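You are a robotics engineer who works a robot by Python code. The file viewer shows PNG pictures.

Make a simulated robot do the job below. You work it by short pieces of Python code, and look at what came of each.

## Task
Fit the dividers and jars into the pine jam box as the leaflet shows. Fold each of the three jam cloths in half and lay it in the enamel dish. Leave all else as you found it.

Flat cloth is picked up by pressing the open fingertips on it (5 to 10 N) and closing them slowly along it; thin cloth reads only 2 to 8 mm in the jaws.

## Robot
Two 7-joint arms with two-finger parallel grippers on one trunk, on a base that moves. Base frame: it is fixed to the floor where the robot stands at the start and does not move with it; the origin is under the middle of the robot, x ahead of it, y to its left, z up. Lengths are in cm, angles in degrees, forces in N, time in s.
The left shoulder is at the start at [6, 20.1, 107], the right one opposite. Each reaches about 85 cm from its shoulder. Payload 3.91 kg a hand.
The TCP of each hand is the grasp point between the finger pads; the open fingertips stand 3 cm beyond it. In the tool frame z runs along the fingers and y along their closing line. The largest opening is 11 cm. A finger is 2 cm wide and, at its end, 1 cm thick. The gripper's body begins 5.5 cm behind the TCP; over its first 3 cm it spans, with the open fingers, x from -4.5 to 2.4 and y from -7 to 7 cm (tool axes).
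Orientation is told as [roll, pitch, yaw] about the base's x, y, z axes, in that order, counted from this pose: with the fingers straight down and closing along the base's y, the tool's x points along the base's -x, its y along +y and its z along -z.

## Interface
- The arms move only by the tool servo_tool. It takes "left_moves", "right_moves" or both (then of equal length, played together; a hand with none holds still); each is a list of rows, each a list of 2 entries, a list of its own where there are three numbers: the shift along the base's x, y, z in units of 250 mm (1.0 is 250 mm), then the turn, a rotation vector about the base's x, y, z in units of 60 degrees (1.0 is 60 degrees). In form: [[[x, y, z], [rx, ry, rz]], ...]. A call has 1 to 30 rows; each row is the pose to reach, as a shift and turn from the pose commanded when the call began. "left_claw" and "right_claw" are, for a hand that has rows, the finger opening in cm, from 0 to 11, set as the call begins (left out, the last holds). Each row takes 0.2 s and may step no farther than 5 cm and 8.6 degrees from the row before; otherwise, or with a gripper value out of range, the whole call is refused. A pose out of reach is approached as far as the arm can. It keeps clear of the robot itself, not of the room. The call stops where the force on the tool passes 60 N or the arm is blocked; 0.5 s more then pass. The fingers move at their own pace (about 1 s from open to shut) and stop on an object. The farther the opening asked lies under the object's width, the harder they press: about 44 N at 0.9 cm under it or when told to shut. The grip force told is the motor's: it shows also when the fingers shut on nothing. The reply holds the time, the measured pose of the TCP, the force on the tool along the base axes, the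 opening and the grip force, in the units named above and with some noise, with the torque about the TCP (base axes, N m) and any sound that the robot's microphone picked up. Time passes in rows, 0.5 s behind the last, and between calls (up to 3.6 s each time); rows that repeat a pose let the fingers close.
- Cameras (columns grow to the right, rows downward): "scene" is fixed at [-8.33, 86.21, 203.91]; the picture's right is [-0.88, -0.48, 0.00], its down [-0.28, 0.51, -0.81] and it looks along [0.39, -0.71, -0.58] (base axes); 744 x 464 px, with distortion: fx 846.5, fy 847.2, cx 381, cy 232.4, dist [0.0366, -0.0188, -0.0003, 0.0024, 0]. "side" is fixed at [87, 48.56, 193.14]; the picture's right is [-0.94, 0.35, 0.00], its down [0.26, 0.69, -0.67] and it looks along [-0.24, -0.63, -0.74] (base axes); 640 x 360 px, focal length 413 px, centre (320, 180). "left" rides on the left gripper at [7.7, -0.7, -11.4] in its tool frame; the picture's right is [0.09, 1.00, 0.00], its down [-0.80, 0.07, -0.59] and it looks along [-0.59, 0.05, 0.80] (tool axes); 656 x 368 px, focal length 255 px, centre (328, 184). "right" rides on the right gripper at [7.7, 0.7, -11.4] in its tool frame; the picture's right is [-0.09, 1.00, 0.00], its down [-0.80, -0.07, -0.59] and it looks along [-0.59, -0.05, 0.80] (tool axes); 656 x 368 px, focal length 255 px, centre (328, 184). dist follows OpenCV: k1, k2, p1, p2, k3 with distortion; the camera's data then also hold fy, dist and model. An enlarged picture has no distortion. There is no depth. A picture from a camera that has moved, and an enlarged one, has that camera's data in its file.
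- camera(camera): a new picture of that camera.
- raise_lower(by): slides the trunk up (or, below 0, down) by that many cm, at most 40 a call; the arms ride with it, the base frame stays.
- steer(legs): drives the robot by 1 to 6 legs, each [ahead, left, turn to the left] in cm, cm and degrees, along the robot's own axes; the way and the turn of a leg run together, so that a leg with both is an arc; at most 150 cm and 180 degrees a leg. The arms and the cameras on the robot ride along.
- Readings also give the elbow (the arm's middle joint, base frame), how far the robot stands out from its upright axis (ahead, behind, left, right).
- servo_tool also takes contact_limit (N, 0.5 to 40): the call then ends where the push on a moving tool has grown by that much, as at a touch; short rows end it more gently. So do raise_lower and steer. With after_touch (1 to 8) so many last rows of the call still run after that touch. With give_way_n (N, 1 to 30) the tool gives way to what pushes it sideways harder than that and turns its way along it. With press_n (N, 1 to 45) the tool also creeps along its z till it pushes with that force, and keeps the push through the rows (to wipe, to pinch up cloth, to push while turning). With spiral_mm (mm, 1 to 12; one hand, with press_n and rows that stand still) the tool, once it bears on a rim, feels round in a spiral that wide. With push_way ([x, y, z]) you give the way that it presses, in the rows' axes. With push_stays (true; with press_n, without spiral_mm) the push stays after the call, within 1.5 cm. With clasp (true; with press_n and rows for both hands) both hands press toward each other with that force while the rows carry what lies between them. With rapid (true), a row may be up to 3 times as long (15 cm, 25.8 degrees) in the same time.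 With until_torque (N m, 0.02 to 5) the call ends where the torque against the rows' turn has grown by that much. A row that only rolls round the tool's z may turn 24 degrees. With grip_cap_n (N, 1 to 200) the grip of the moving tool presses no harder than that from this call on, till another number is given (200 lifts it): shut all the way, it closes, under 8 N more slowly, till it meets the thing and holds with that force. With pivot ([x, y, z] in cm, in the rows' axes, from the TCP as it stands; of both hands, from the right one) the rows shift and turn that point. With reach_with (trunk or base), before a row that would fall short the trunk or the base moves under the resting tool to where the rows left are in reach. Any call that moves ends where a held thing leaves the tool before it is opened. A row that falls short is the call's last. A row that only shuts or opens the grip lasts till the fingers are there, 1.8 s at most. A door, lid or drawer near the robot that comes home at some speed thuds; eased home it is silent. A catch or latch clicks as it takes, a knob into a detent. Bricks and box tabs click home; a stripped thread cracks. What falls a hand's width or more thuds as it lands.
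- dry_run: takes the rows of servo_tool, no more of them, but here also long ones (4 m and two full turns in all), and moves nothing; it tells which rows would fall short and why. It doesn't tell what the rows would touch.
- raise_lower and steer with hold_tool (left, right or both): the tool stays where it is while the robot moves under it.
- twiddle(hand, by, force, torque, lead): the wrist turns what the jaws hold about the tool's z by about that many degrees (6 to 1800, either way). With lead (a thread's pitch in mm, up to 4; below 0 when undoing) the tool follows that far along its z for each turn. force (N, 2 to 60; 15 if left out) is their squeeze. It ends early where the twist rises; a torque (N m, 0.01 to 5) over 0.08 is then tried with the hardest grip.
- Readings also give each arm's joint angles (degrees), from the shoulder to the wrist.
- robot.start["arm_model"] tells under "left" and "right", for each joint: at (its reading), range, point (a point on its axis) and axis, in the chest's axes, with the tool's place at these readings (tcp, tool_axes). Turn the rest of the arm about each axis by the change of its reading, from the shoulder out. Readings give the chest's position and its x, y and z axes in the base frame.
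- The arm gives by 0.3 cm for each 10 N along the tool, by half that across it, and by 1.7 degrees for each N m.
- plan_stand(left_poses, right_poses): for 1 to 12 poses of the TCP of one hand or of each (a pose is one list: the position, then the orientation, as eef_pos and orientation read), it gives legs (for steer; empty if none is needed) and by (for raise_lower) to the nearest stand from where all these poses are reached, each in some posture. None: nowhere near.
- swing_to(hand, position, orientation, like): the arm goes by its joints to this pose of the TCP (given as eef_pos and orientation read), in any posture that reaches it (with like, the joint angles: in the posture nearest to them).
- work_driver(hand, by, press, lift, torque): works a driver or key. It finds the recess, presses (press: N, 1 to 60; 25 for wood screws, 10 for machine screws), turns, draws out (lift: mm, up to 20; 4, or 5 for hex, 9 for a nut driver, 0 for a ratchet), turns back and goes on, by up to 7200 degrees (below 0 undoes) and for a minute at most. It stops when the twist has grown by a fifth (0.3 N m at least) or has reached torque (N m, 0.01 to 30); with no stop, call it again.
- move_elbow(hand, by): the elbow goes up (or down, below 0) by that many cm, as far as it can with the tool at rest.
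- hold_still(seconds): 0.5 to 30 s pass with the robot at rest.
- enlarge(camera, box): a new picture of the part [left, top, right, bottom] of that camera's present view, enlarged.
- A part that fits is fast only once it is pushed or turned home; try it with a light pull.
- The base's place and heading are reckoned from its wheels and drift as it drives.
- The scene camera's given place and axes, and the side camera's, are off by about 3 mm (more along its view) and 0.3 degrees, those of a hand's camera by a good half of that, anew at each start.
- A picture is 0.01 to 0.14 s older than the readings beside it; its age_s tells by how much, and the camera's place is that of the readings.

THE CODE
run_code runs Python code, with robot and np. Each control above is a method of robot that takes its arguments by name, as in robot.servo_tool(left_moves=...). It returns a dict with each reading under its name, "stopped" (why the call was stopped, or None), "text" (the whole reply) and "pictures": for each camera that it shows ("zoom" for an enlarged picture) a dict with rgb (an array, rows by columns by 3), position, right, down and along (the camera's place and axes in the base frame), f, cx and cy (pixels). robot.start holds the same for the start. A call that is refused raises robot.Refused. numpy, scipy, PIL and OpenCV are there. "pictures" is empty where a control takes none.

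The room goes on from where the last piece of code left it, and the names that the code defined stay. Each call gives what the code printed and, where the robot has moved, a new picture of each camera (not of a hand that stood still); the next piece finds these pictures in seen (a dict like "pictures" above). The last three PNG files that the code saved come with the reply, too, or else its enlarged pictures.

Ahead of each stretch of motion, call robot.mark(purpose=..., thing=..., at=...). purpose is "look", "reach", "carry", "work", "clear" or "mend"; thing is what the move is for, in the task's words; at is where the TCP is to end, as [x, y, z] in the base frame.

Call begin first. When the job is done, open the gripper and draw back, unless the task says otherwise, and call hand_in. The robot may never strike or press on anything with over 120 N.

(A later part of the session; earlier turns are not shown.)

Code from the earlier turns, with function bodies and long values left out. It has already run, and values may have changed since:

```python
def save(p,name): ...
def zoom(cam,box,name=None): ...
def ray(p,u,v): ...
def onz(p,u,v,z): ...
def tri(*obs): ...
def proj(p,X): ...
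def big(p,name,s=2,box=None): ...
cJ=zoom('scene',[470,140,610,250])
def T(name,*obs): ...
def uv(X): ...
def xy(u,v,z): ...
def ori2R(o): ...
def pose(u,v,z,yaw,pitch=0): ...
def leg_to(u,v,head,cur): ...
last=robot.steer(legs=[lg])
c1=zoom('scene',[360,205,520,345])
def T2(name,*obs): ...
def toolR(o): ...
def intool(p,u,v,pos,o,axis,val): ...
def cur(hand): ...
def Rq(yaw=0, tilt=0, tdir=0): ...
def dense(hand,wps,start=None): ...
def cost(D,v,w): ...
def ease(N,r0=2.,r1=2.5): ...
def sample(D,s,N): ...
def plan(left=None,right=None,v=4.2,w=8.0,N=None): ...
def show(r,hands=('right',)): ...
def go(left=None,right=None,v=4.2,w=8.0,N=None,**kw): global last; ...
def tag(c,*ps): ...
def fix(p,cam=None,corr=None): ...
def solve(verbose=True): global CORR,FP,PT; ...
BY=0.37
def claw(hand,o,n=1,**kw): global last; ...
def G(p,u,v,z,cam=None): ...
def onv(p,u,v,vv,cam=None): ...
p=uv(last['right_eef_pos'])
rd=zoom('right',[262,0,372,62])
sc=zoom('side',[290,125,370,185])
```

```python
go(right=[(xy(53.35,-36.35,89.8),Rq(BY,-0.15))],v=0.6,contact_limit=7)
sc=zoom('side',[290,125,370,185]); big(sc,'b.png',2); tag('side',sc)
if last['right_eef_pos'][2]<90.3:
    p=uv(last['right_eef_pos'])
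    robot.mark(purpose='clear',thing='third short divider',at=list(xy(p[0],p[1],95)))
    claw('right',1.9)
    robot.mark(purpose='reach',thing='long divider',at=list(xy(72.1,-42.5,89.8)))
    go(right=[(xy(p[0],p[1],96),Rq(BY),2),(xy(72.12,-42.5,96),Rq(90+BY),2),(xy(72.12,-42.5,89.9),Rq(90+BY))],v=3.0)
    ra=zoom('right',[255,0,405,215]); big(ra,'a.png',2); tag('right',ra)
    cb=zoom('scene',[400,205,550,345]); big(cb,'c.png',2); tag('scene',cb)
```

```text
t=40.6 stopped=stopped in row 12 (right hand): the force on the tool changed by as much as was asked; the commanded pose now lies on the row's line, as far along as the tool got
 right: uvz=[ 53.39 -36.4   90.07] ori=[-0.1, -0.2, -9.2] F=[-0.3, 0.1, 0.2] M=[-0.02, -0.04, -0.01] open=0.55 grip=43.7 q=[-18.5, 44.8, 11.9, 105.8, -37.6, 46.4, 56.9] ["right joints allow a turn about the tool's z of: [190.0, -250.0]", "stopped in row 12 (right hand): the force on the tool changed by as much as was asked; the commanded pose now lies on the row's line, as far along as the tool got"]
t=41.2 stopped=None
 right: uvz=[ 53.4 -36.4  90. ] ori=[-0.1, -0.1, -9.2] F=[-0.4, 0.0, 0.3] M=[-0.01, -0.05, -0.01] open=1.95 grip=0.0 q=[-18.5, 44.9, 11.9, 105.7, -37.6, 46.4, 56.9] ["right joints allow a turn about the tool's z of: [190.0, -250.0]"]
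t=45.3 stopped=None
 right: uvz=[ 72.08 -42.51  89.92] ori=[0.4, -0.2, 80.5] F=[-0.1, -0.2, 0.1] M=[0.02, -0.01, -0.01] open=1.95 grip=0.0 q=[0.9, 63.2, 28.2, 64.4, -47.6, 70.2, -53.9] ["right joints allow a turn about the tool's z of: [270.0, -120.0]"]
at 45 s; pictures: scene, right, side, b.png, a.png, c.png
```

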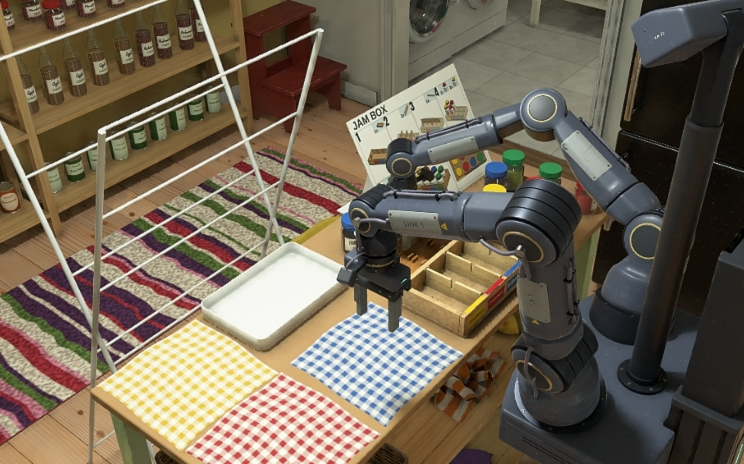

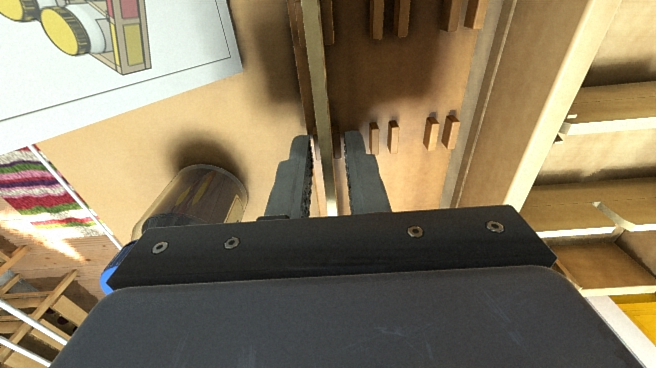

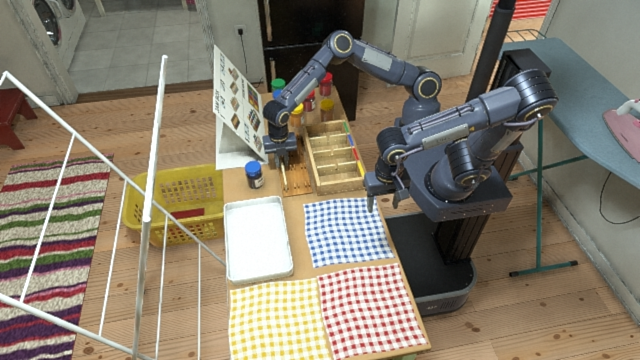

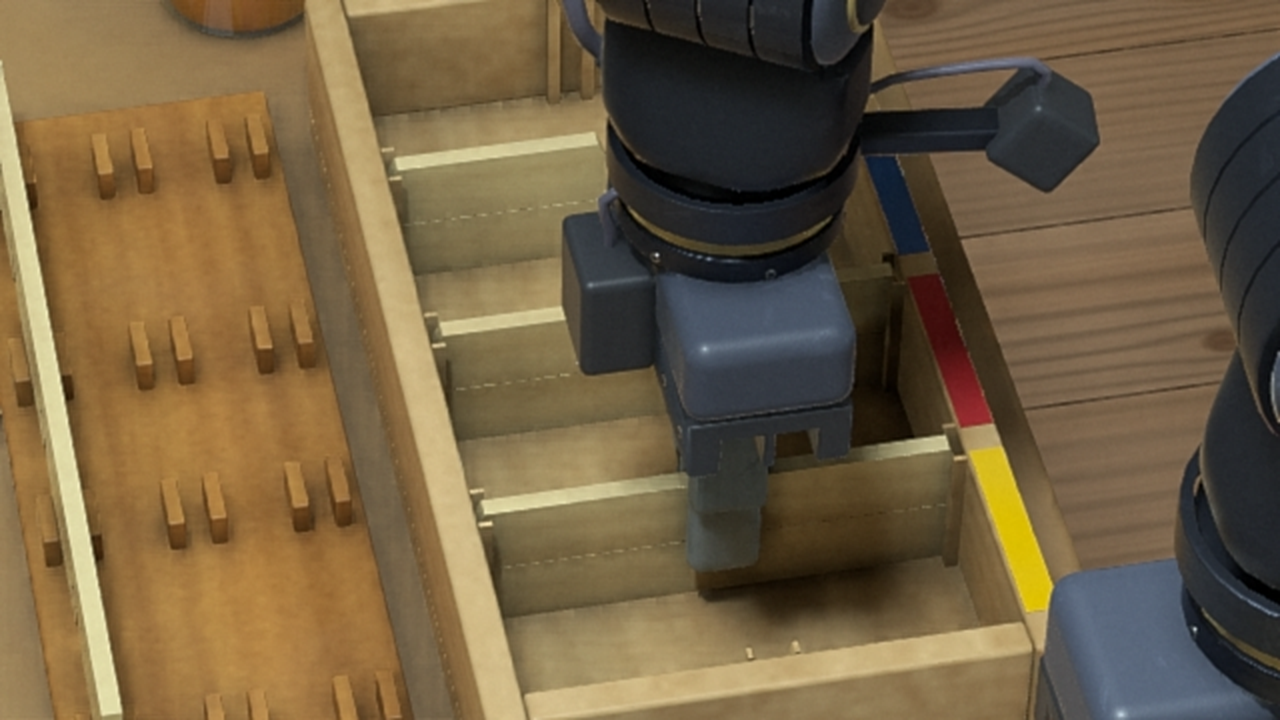

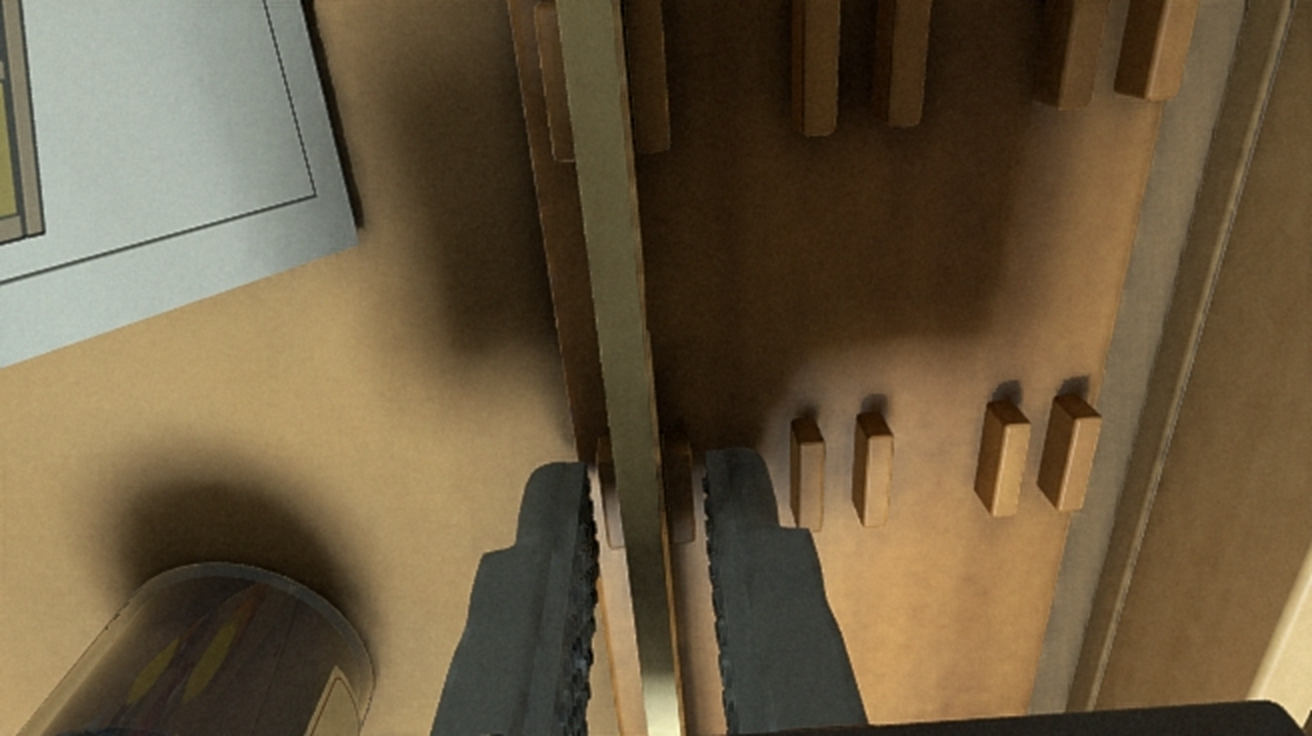

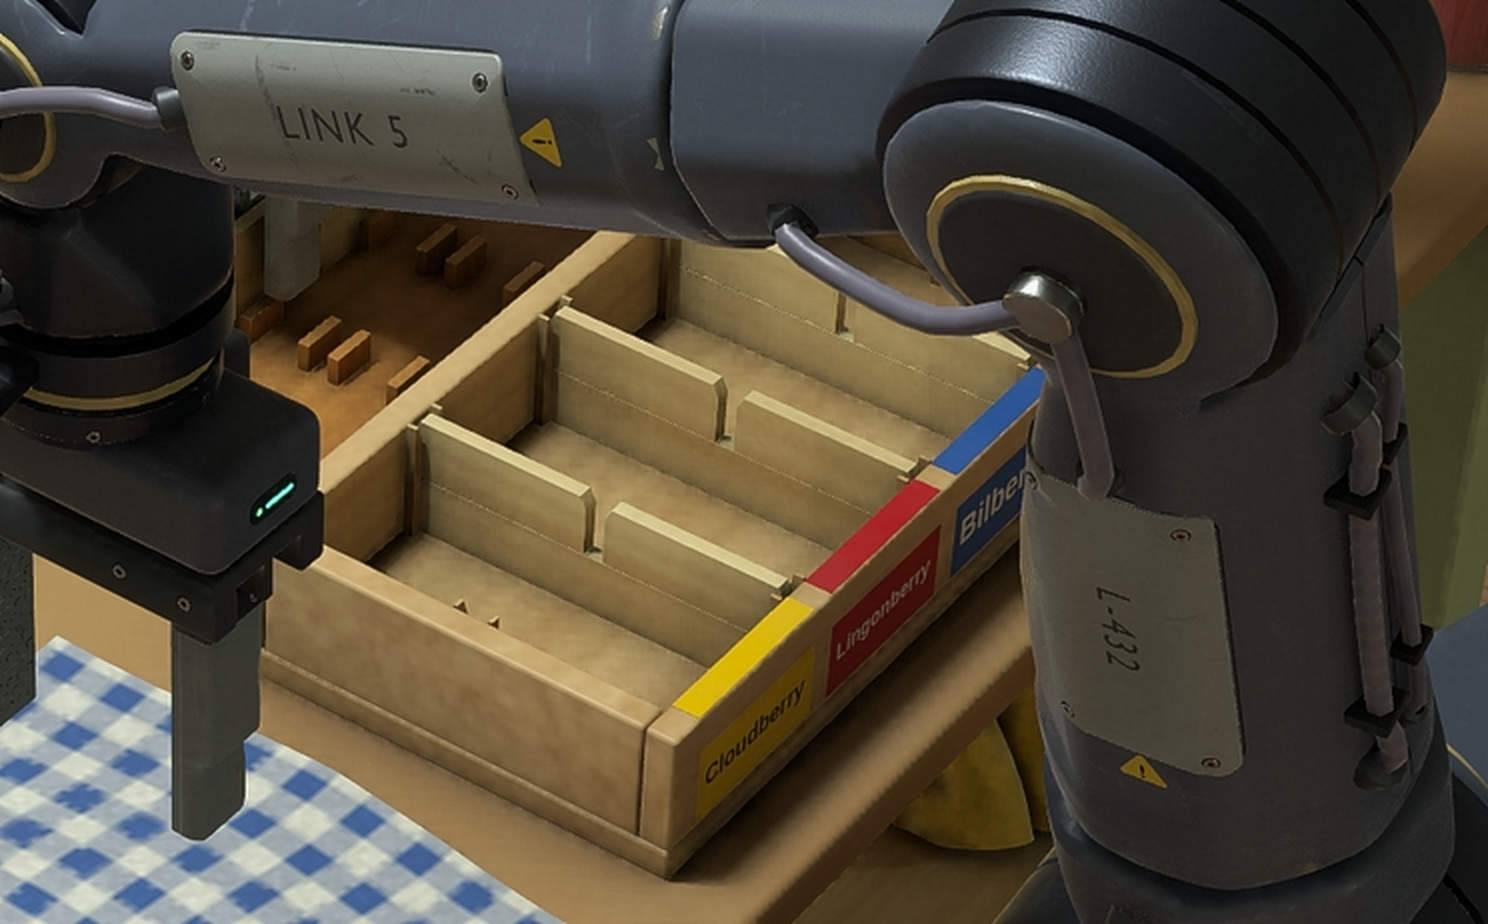

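```python
claw('right',0)
p=uv(last['right_eef_pos']); o=last['right_orientation']
RL=ori2R([0,o[1],90+BY-9.7]); vL=p[1]+1.485
robot.mark(purpose='carry',thing='long divider',at=list(xy(53.35,vL,90.3)))
go(right=[(xy(p[0],p[1],97.0),RL,1.6),(xy(53.35,vL,97.0),RL,1.3),(xy(53.35,vL,95.6),RL)],v=3.0)
rd=zoom('right',[255,0,405,215]); big(rd,'a.png',2); tag('right',rd)
sc=zoom('side',[285,110,375,200]); big(sc,'b.png',2); tag('side',sc)
cb=zoom('scene',[400,235,510,325]); big(cb,'c.png',2); tag('scene',cb)
```

```text
t=46.1 stopped=None
 right: uvz=[ 72.1  -42.52  89.93] ori=[0.1, 0.2, 80.5] F=[-0.3, -0.1, 0.3] M=[-0.01, -0.04, 0.0] open=0.5 grip=43.7 q=[0.7, 63.1, 27.9, 64.5, -47.9, 70.1, -53.6] ["right joints allow a turn about the tool's z of: [270.0, -120.0]"]
t=48.9 stopped=None
 right: uvz=[ 53.35 -41.01  95.59] ori=[0.2, 0.2, 80.6] F=[-0.1, 0.0, -0.4] M=[0.01, -0.02, 0.01] open=0.5 grip=44.1 q=[1.4, 37.9, 34.0, 107.6, -44.9, 60.1, -32.0] ["right joints allow a turn about the tool's z of: [290.0, -160.0]"]
at 49 s; pictures: scene, right, side, a.png, b.png, c.png
```

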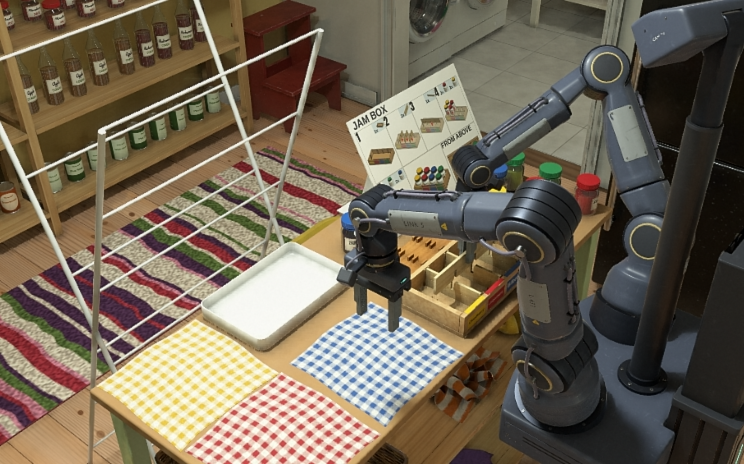

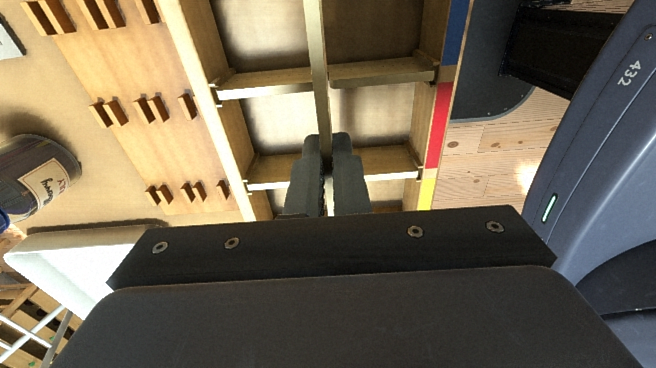

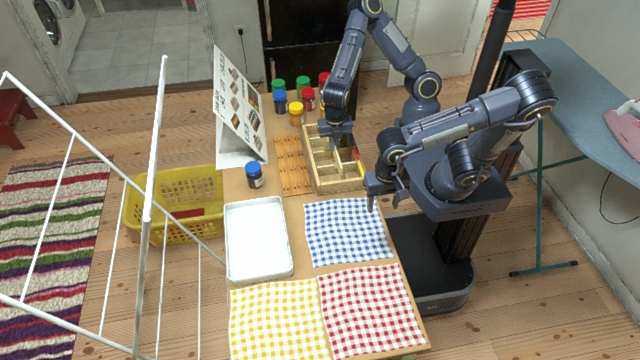

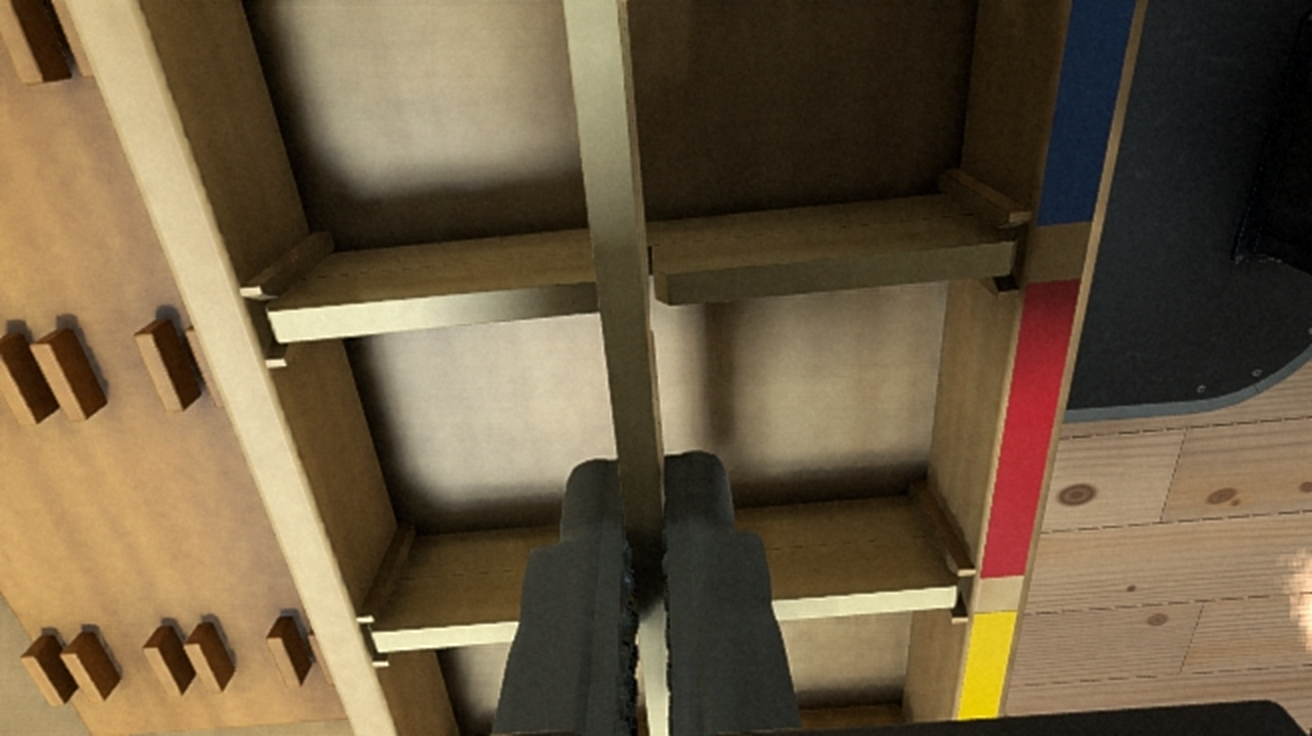

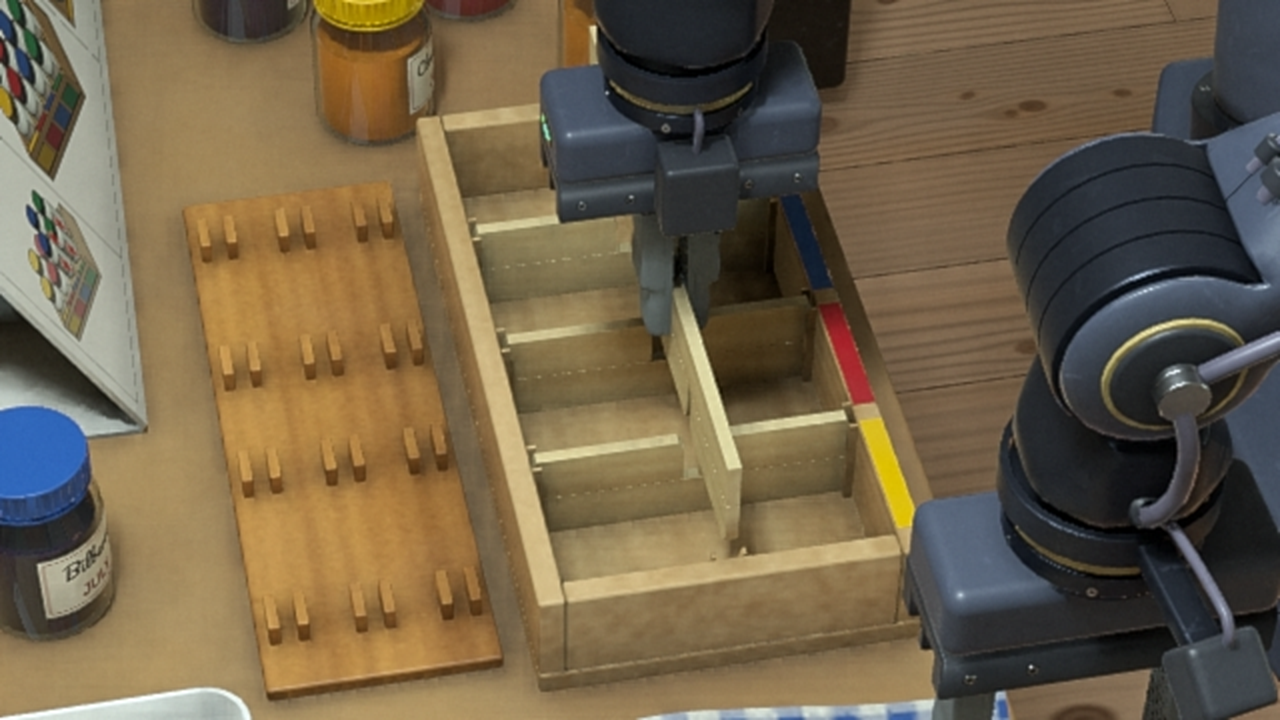

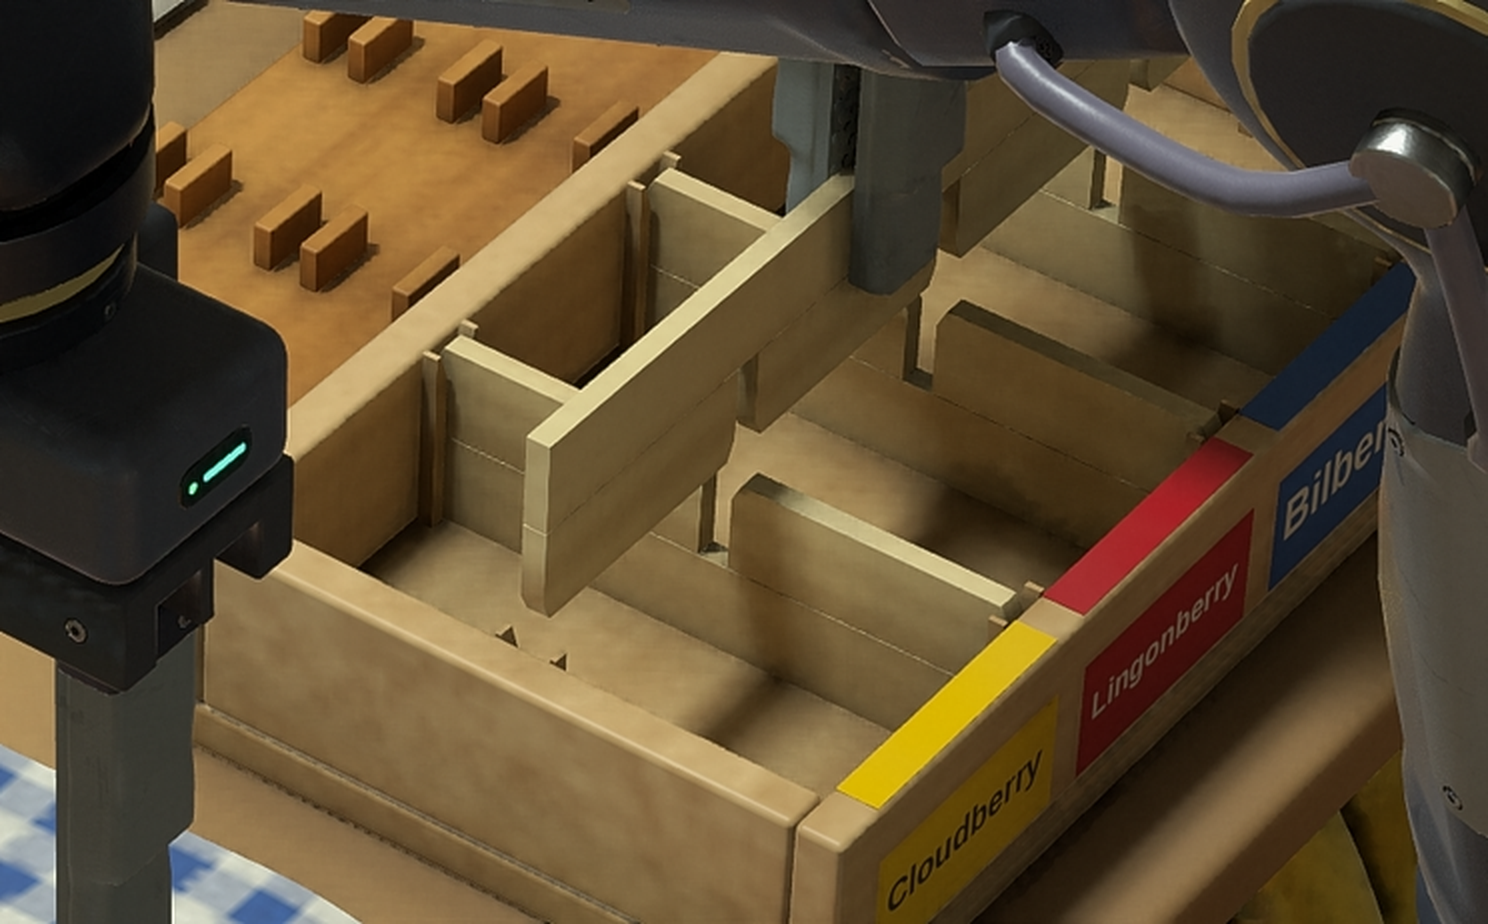

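```python
def TF(name,*obs):
    X,e=tri(*[(fix(p),u/2,v/2) for p,u,v in obs]); print(name,uv(X),np.round(e,2)); return uv(X)
def onu(p,u,v,uu,cam=None):
    o,d=ray(fix(p,cam),u/2,v/2); o=uv(o); d=uv(d); return o+d*(uu-o[0])/d[0]
TF('L end top',(cb,539,442),(sc,734,469))
print('end top plane',onu(cb,539,442,53.28),'mid',onu(cb,535,531,53.28),'notch',onu(cb,757,356,53.03),onu(cb,737,372,53.03),onu(cb,958,180,53.08))
print('wall inner',G(cb,400,592,90),G(cb,700,735,90))
print('ribs',G(cb,511,627,89.9),G(cb,564,654,89.9),G(sc,714,552,89.9),G(sc,745,549,89.9))
print('short3',G(cb,600,398,89.95),G(cb,850,532,89.95),G(cb,850,517,89.95))
print('long top in hand cam',G(rd,564,0,95.2),G(rd,618,0,95.2),G(rd,618,450,95.2),G(rd,659,450,95.2))
print('ribs hand cam',G(rd,256,293,89.9),G(rd,276,363,89.9),G(rd,1020,215,89.9),G(rd,1008,292,89.9), 'notch',G(rd,668,290,89.95))
```

```text
L end top [ 53.28 -29.23  95.16] [0.02 0.02]
end top plane [ 53.28 -29.25  95.17] mid [ 53.28 -29.25  92.88] notch [ 53.03 -36.77  92.85] [ 53.03 -36.04  92.88] [ 53.08 -44.35  92.89]
wall inner [ 56.27 -28.88  90.  ] [ 48.92 -29.    90.  ]
ribs [ 53.91 -29.48  89.9 ] [ 52.57 -29.46  89.9 ] [ 53.88 -29.49  89.9 ] [ 52.54 -29.42  89.9 ]
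short3 [ 56.78 -36.67  89.95] [ 50.18 -36.24  89.95] [ 50.45 -36.65  89.95]
long top in hand cam [ 53.63 -48.5   95.2 ] [ 53.05 -48.45  95.2 ] [ 53.6  -43.21  95.2 ] [ 53.01 -43.16  95.2 ]
ribs hand cam [ 60.4  -44.51  89.9 ] [ 60.47 -43.18  89.9 ] [ 46.3  -44.67  89.9 ] [ 46.3  -43.33  89.9 ] notch [ 52.69 -43.92  89.95]
at 49 s; pictures: none, as the robot has not moved
```

```python
go(right=[(xy(53.36,-41.05,90.0),RL)],v=0.6,contact_limit=8)
sc=zoom('side',[285,110,375,200]); big(sc,'b.png',2); tag('side',sc)
cb=zoom('scene',[400,235,510,325]); big(cb,'c.png',2); tag('scene',cb)
```

```text
t=52.4 stopped=stopped in row 12 (right hand): the force on the tool changed by as much as was asked; the commanded pose now lies on the row's line, as far along as the tool got
 right: uvz=[ 53.37 -41.07  90.34] ori=[0.0, 0.2, 80.8] F=[-0.4, 0.2, -0.2] M=[0.05, -0.08, 0.0] open=0.5 grip=44.4 q=[0.6, 43.6, 29.2, 109.7, -51.1, 52.8, -28.2] ["right joints allow a turn about the tool's z of: [290.0, -160.0]", "stopped in row 12 (right hand): the force on the tool changed by as much as was asked; the commanded pose now lies on the row's line, as far along as the tool got"]
at 52 s; pictures: scene, right, side, b.png, c.png
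```

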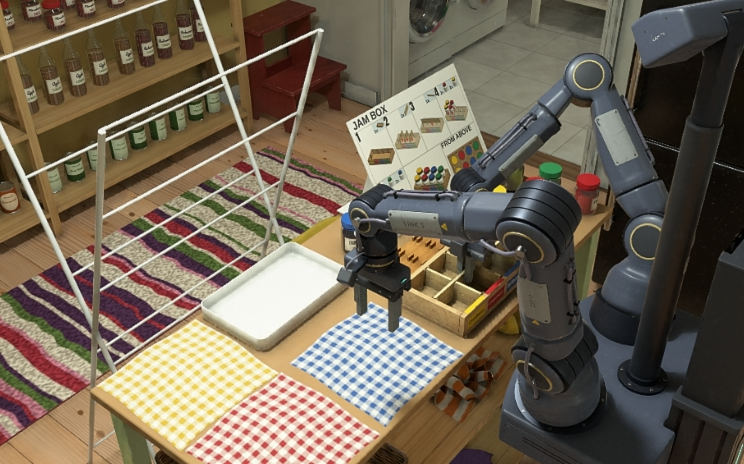

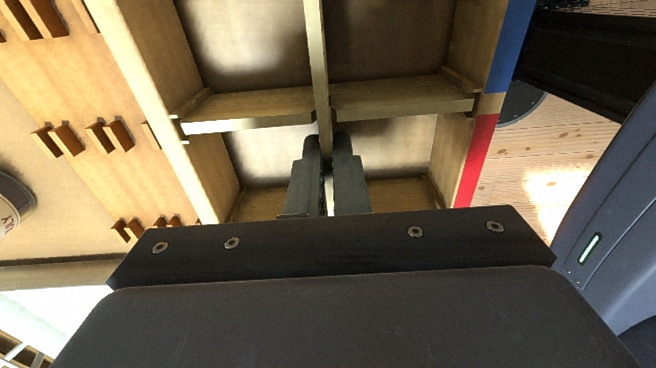

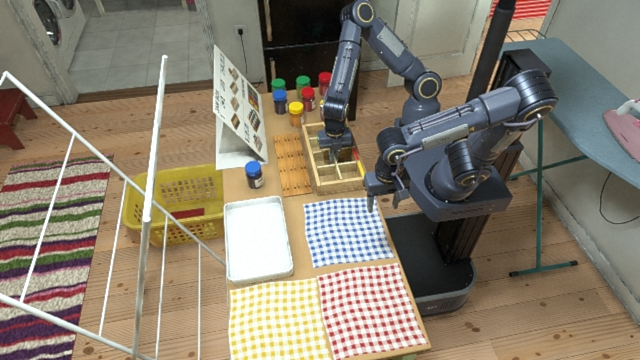

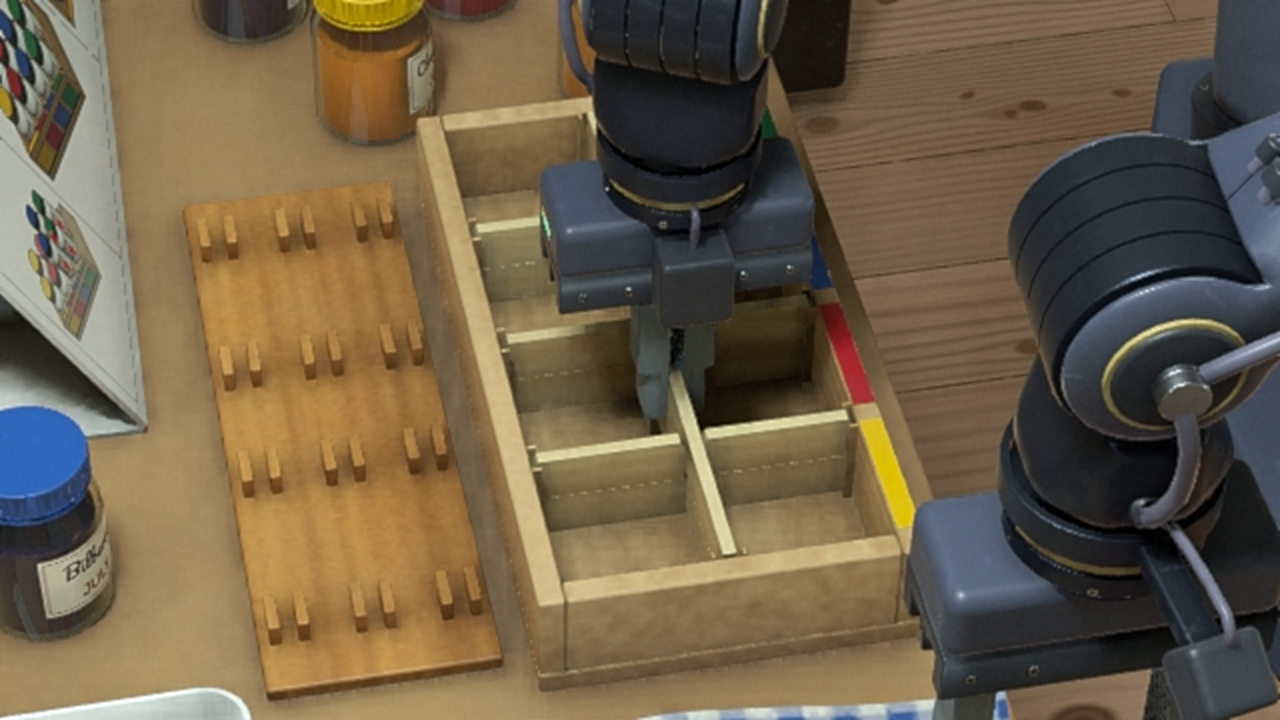

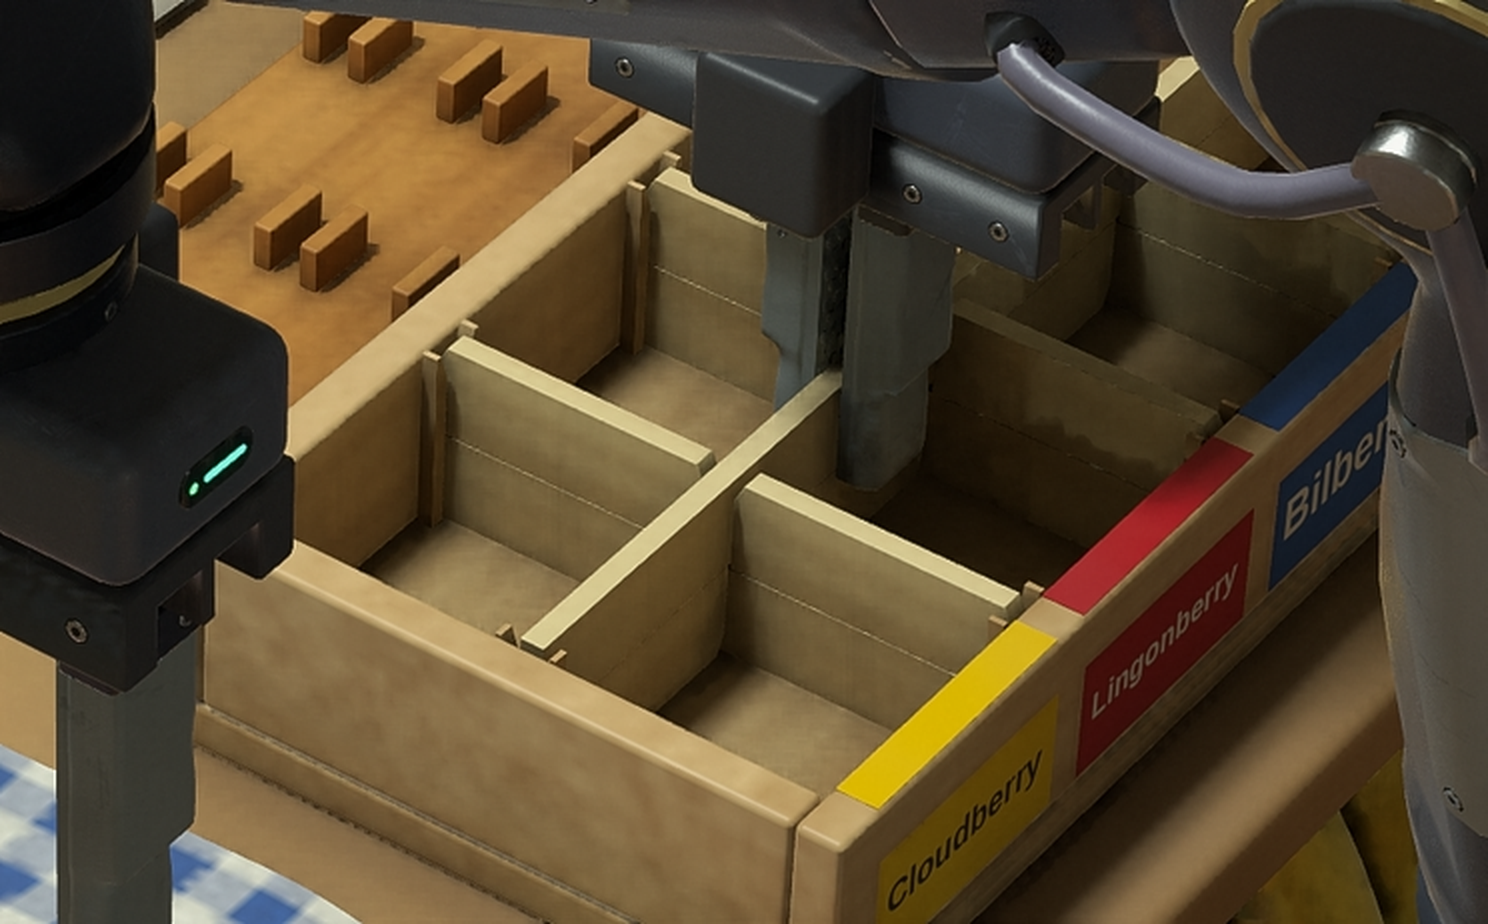

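```python
JP={k:uv(PT[k]) for k in ['y1','y2','r1','r2','b1','b2','g1','g2']}
def cell(col,row):
    v={'g':-55.38,'b':-47.77,'r':-40.17,'y':-32.6}[col]; du={'near':-3.78,'far':3.78}[row]
    return np.array([53.35+du-0.0065*(v+42),v+0.0065*du])
print('lid dia',np.linalg.norm(G(cJ,638,578,93.25)-G(cJ,843,578,93.25)),'body',np.linalg.norm(G(c1,90,200,89)-G(c1,262,200,89)))
ZG=94.45; RJ=Rq(45)
p=uv(last['right_eef_pos'])
robot.mark(purpose='clear',thing='long divider',at=list(xy(p[0],p[1],97)))
claw('right',2.0)
j=JP['y2']
robot.mark(purpose='reach',thing='yellow jar',at=list(xy(j[0],j[1],ZG)))
go(right=[(xy(p[0],p[1],98.5),Rq(90),3.5),(xy(j[0],j[1],100),RJ,2.5),(xy(j[0],j[1],ZG),RJ)],v=3.6,right_claw=8.0)
ra=zoom('right',[215,20,445,220]); big(ra,'a.png',2); tag('right',ra)
sc=zoom('side',[285,80,375,160]); big(sc,'b.png',2); tag('side',sc)
```

```text
lid dia 5.680064145004728 body 6.034787781223466
t=53.2 stopped=None
 right: uvz=[ 53.3  -41.07  90.32] ori=[-0.4, -0.1, 80.8] F=[-0.1, -0.2, 0.2] M=[0.02, -0.02, 0.0] open=2.0 grip=0.1 q=[0.6, 43.4, 29.1, 110.2, -51.3, 52.2, -27.9] ["right joints allow a turn about the tool's z of: [290.0, -160.0]"]
t=56.3 stopped=None
 right: uvz=[ 50.65 -67.42  94.47] ori=[0.1, -0.2, 35.5] F=[-0.5, 0.1, 0.3] M=[-0.01, -0.07, 0.0] open=7.95 grip=0.1 q=[33.7, 18.0, 20.5, 113.4, -34.2, 49.6, -37.5] ["right joints allow a turn about the tool's z of: [290.0, -160.0]"]
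at 56 s; pictures: scene, right, side, a.png, b.png
```

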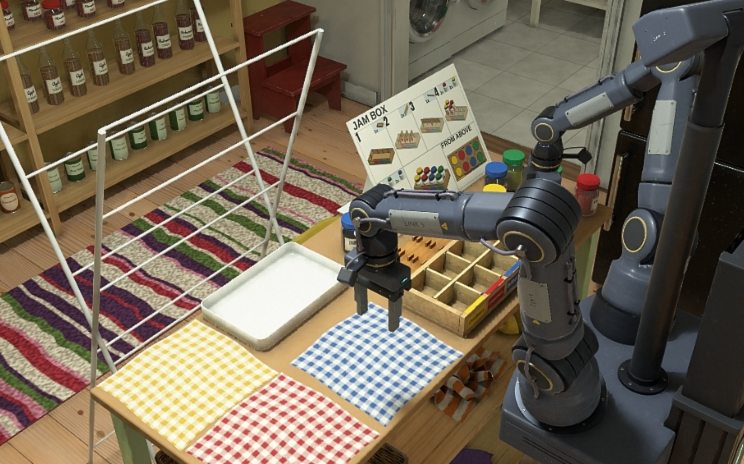

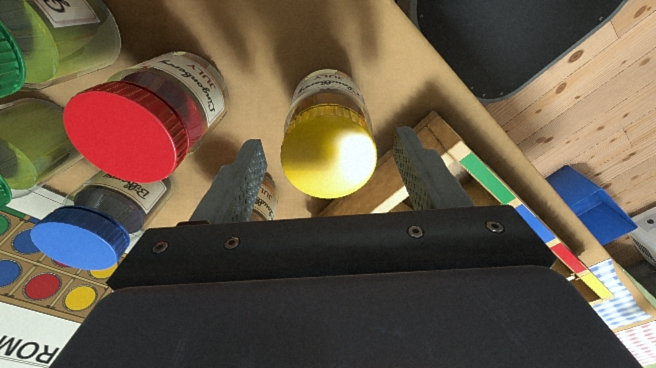

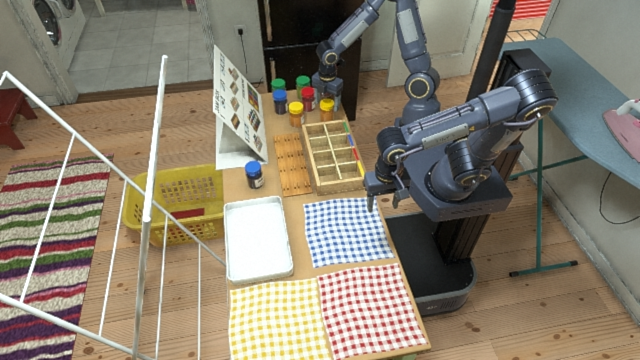

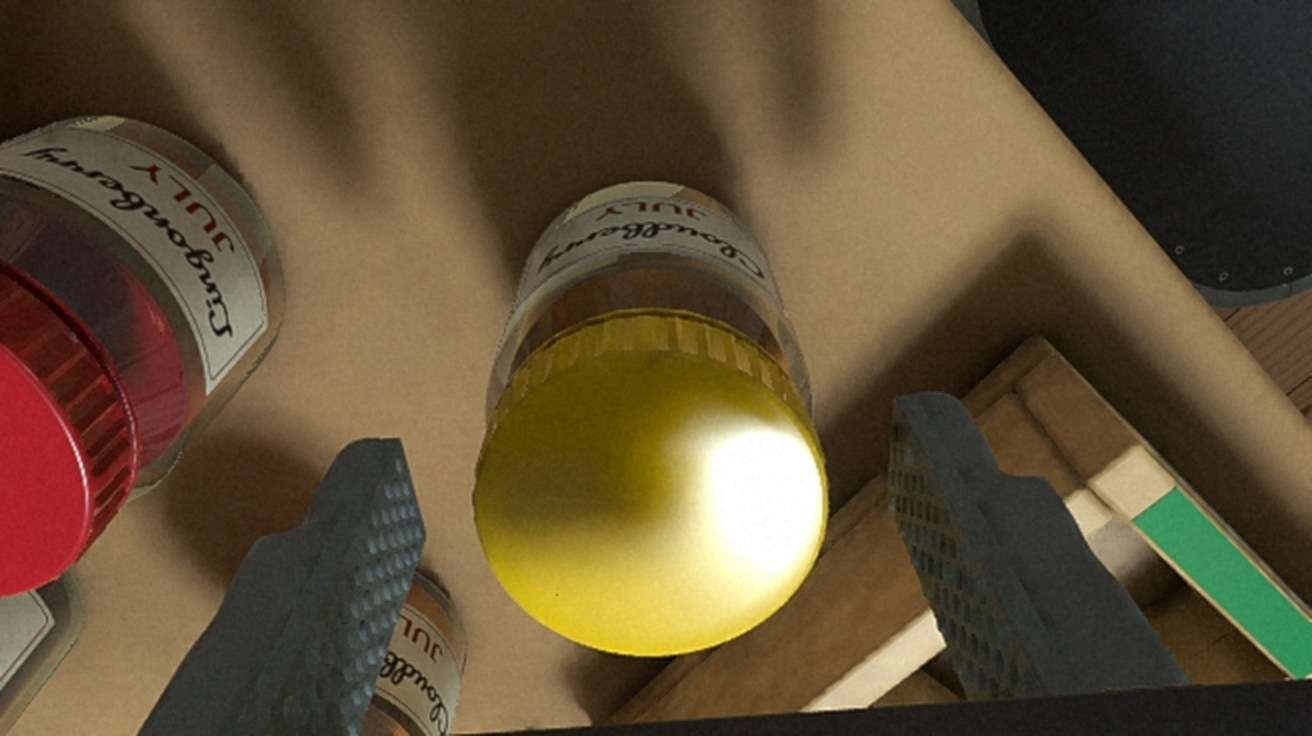

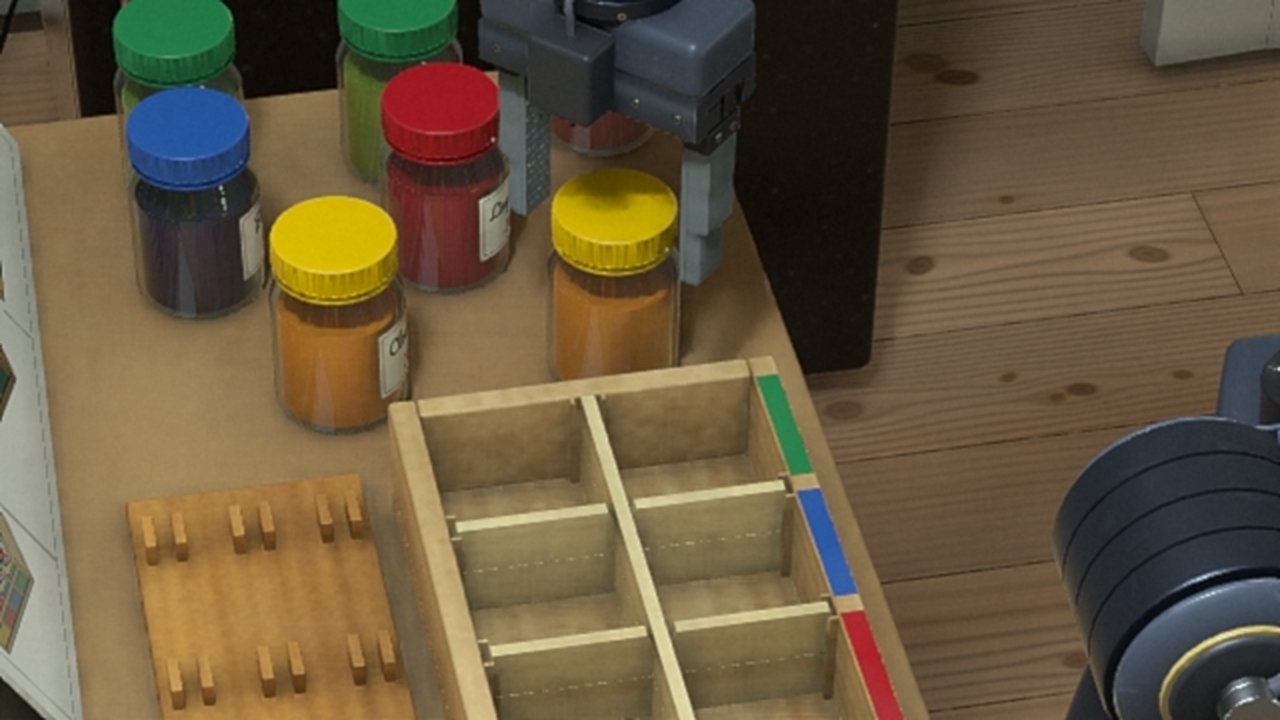

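```python
def circ(P):
    P=np.array(P)[:,:2]; A=np.c_[2*P,np.ones(len(P))]; s=np.linalg.lstsq(A,(P**2).sum(1),rcond=None)[0]; return s[:2],np.sqrt(s[2]+s[0]**2+s[1]**2)
print(circ([G(ra,u,v,93.2) for u,v in [(474,505),(500,590),(560,637),(648,657),(740,636),(805,580),(828,505),(650,350),(530,392),(770,392)]]))
def carry(name,c,via=None,R=None,zg=ZG):
    R=R or RJ
    p=uv(last['right_eef_pos'])
    robot.mark(purpose='carry',thing=name,at=list(xy(c[0],c[1],zg+1.3)))
    w=[(xy(p[0],p[1],zg+8.8),R,2.4)]+[(xy(a,b,zg+8.8),R,5) for a,b in (via or [])]+[(xy(c[0],c[1],zg+8.8),R,1.8),(xy(c[0],c[1],zg+6.6),R)]
    go(right=w,v=3.6)
def lower(c,R=None,zg=ZG):
    R=R or RJ
    go(right=[(xy(c[0],c[1],zg+0.8),R)],v=0.6,contact_limit=5)
claw('right',0)
c=cell('y','near'); print(c)
carry('yellow jar',c)
ra=zoom('right',[215,20,445,220]); big(ra,'a.png',2); tag('right',ra)
cb=zoom('scene',[400,235,510,325]); big(cb,'c.png',2); tag('scene',cb)
```

```text
(array([ 50.67, -67.34]), np.float64(2.7704858798066025))
t=57.4 stopped=None
 right: uvz=[ 50.67 -67.4   94.41] ori=[0.3, 0.1, 35.4] F=[-1.2, -0.8, 0.1] M=[-0.08, -0.02, 0.0] open=5.38 grip=43.3 q=[33.4, 18.3, 20.4, 113.3, -34.4, 50.0, -37.2] ["right joints allow a turn about the tool's z of: [290.0, -160.0]"]
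[ 49.51 -32.62]
t=60.9 stopped=None
 right: uvz=[ 49.53 -32.54 101.13] ori=[0.0, 0.0, 35.4] F=[-0.2, -0.1, -3.0] M=[0.01, -0.03, 0.0] open=5.38 grip=43.5 q=[-14.6, 36.8, 33.8, 102.9, -37.0, 66.4, 21.3] ["right joints allow a turn about the tool's z of: [230.0, -220.0]"]
at 61 s; pictures: scene, right, side, a.png, c.png
```

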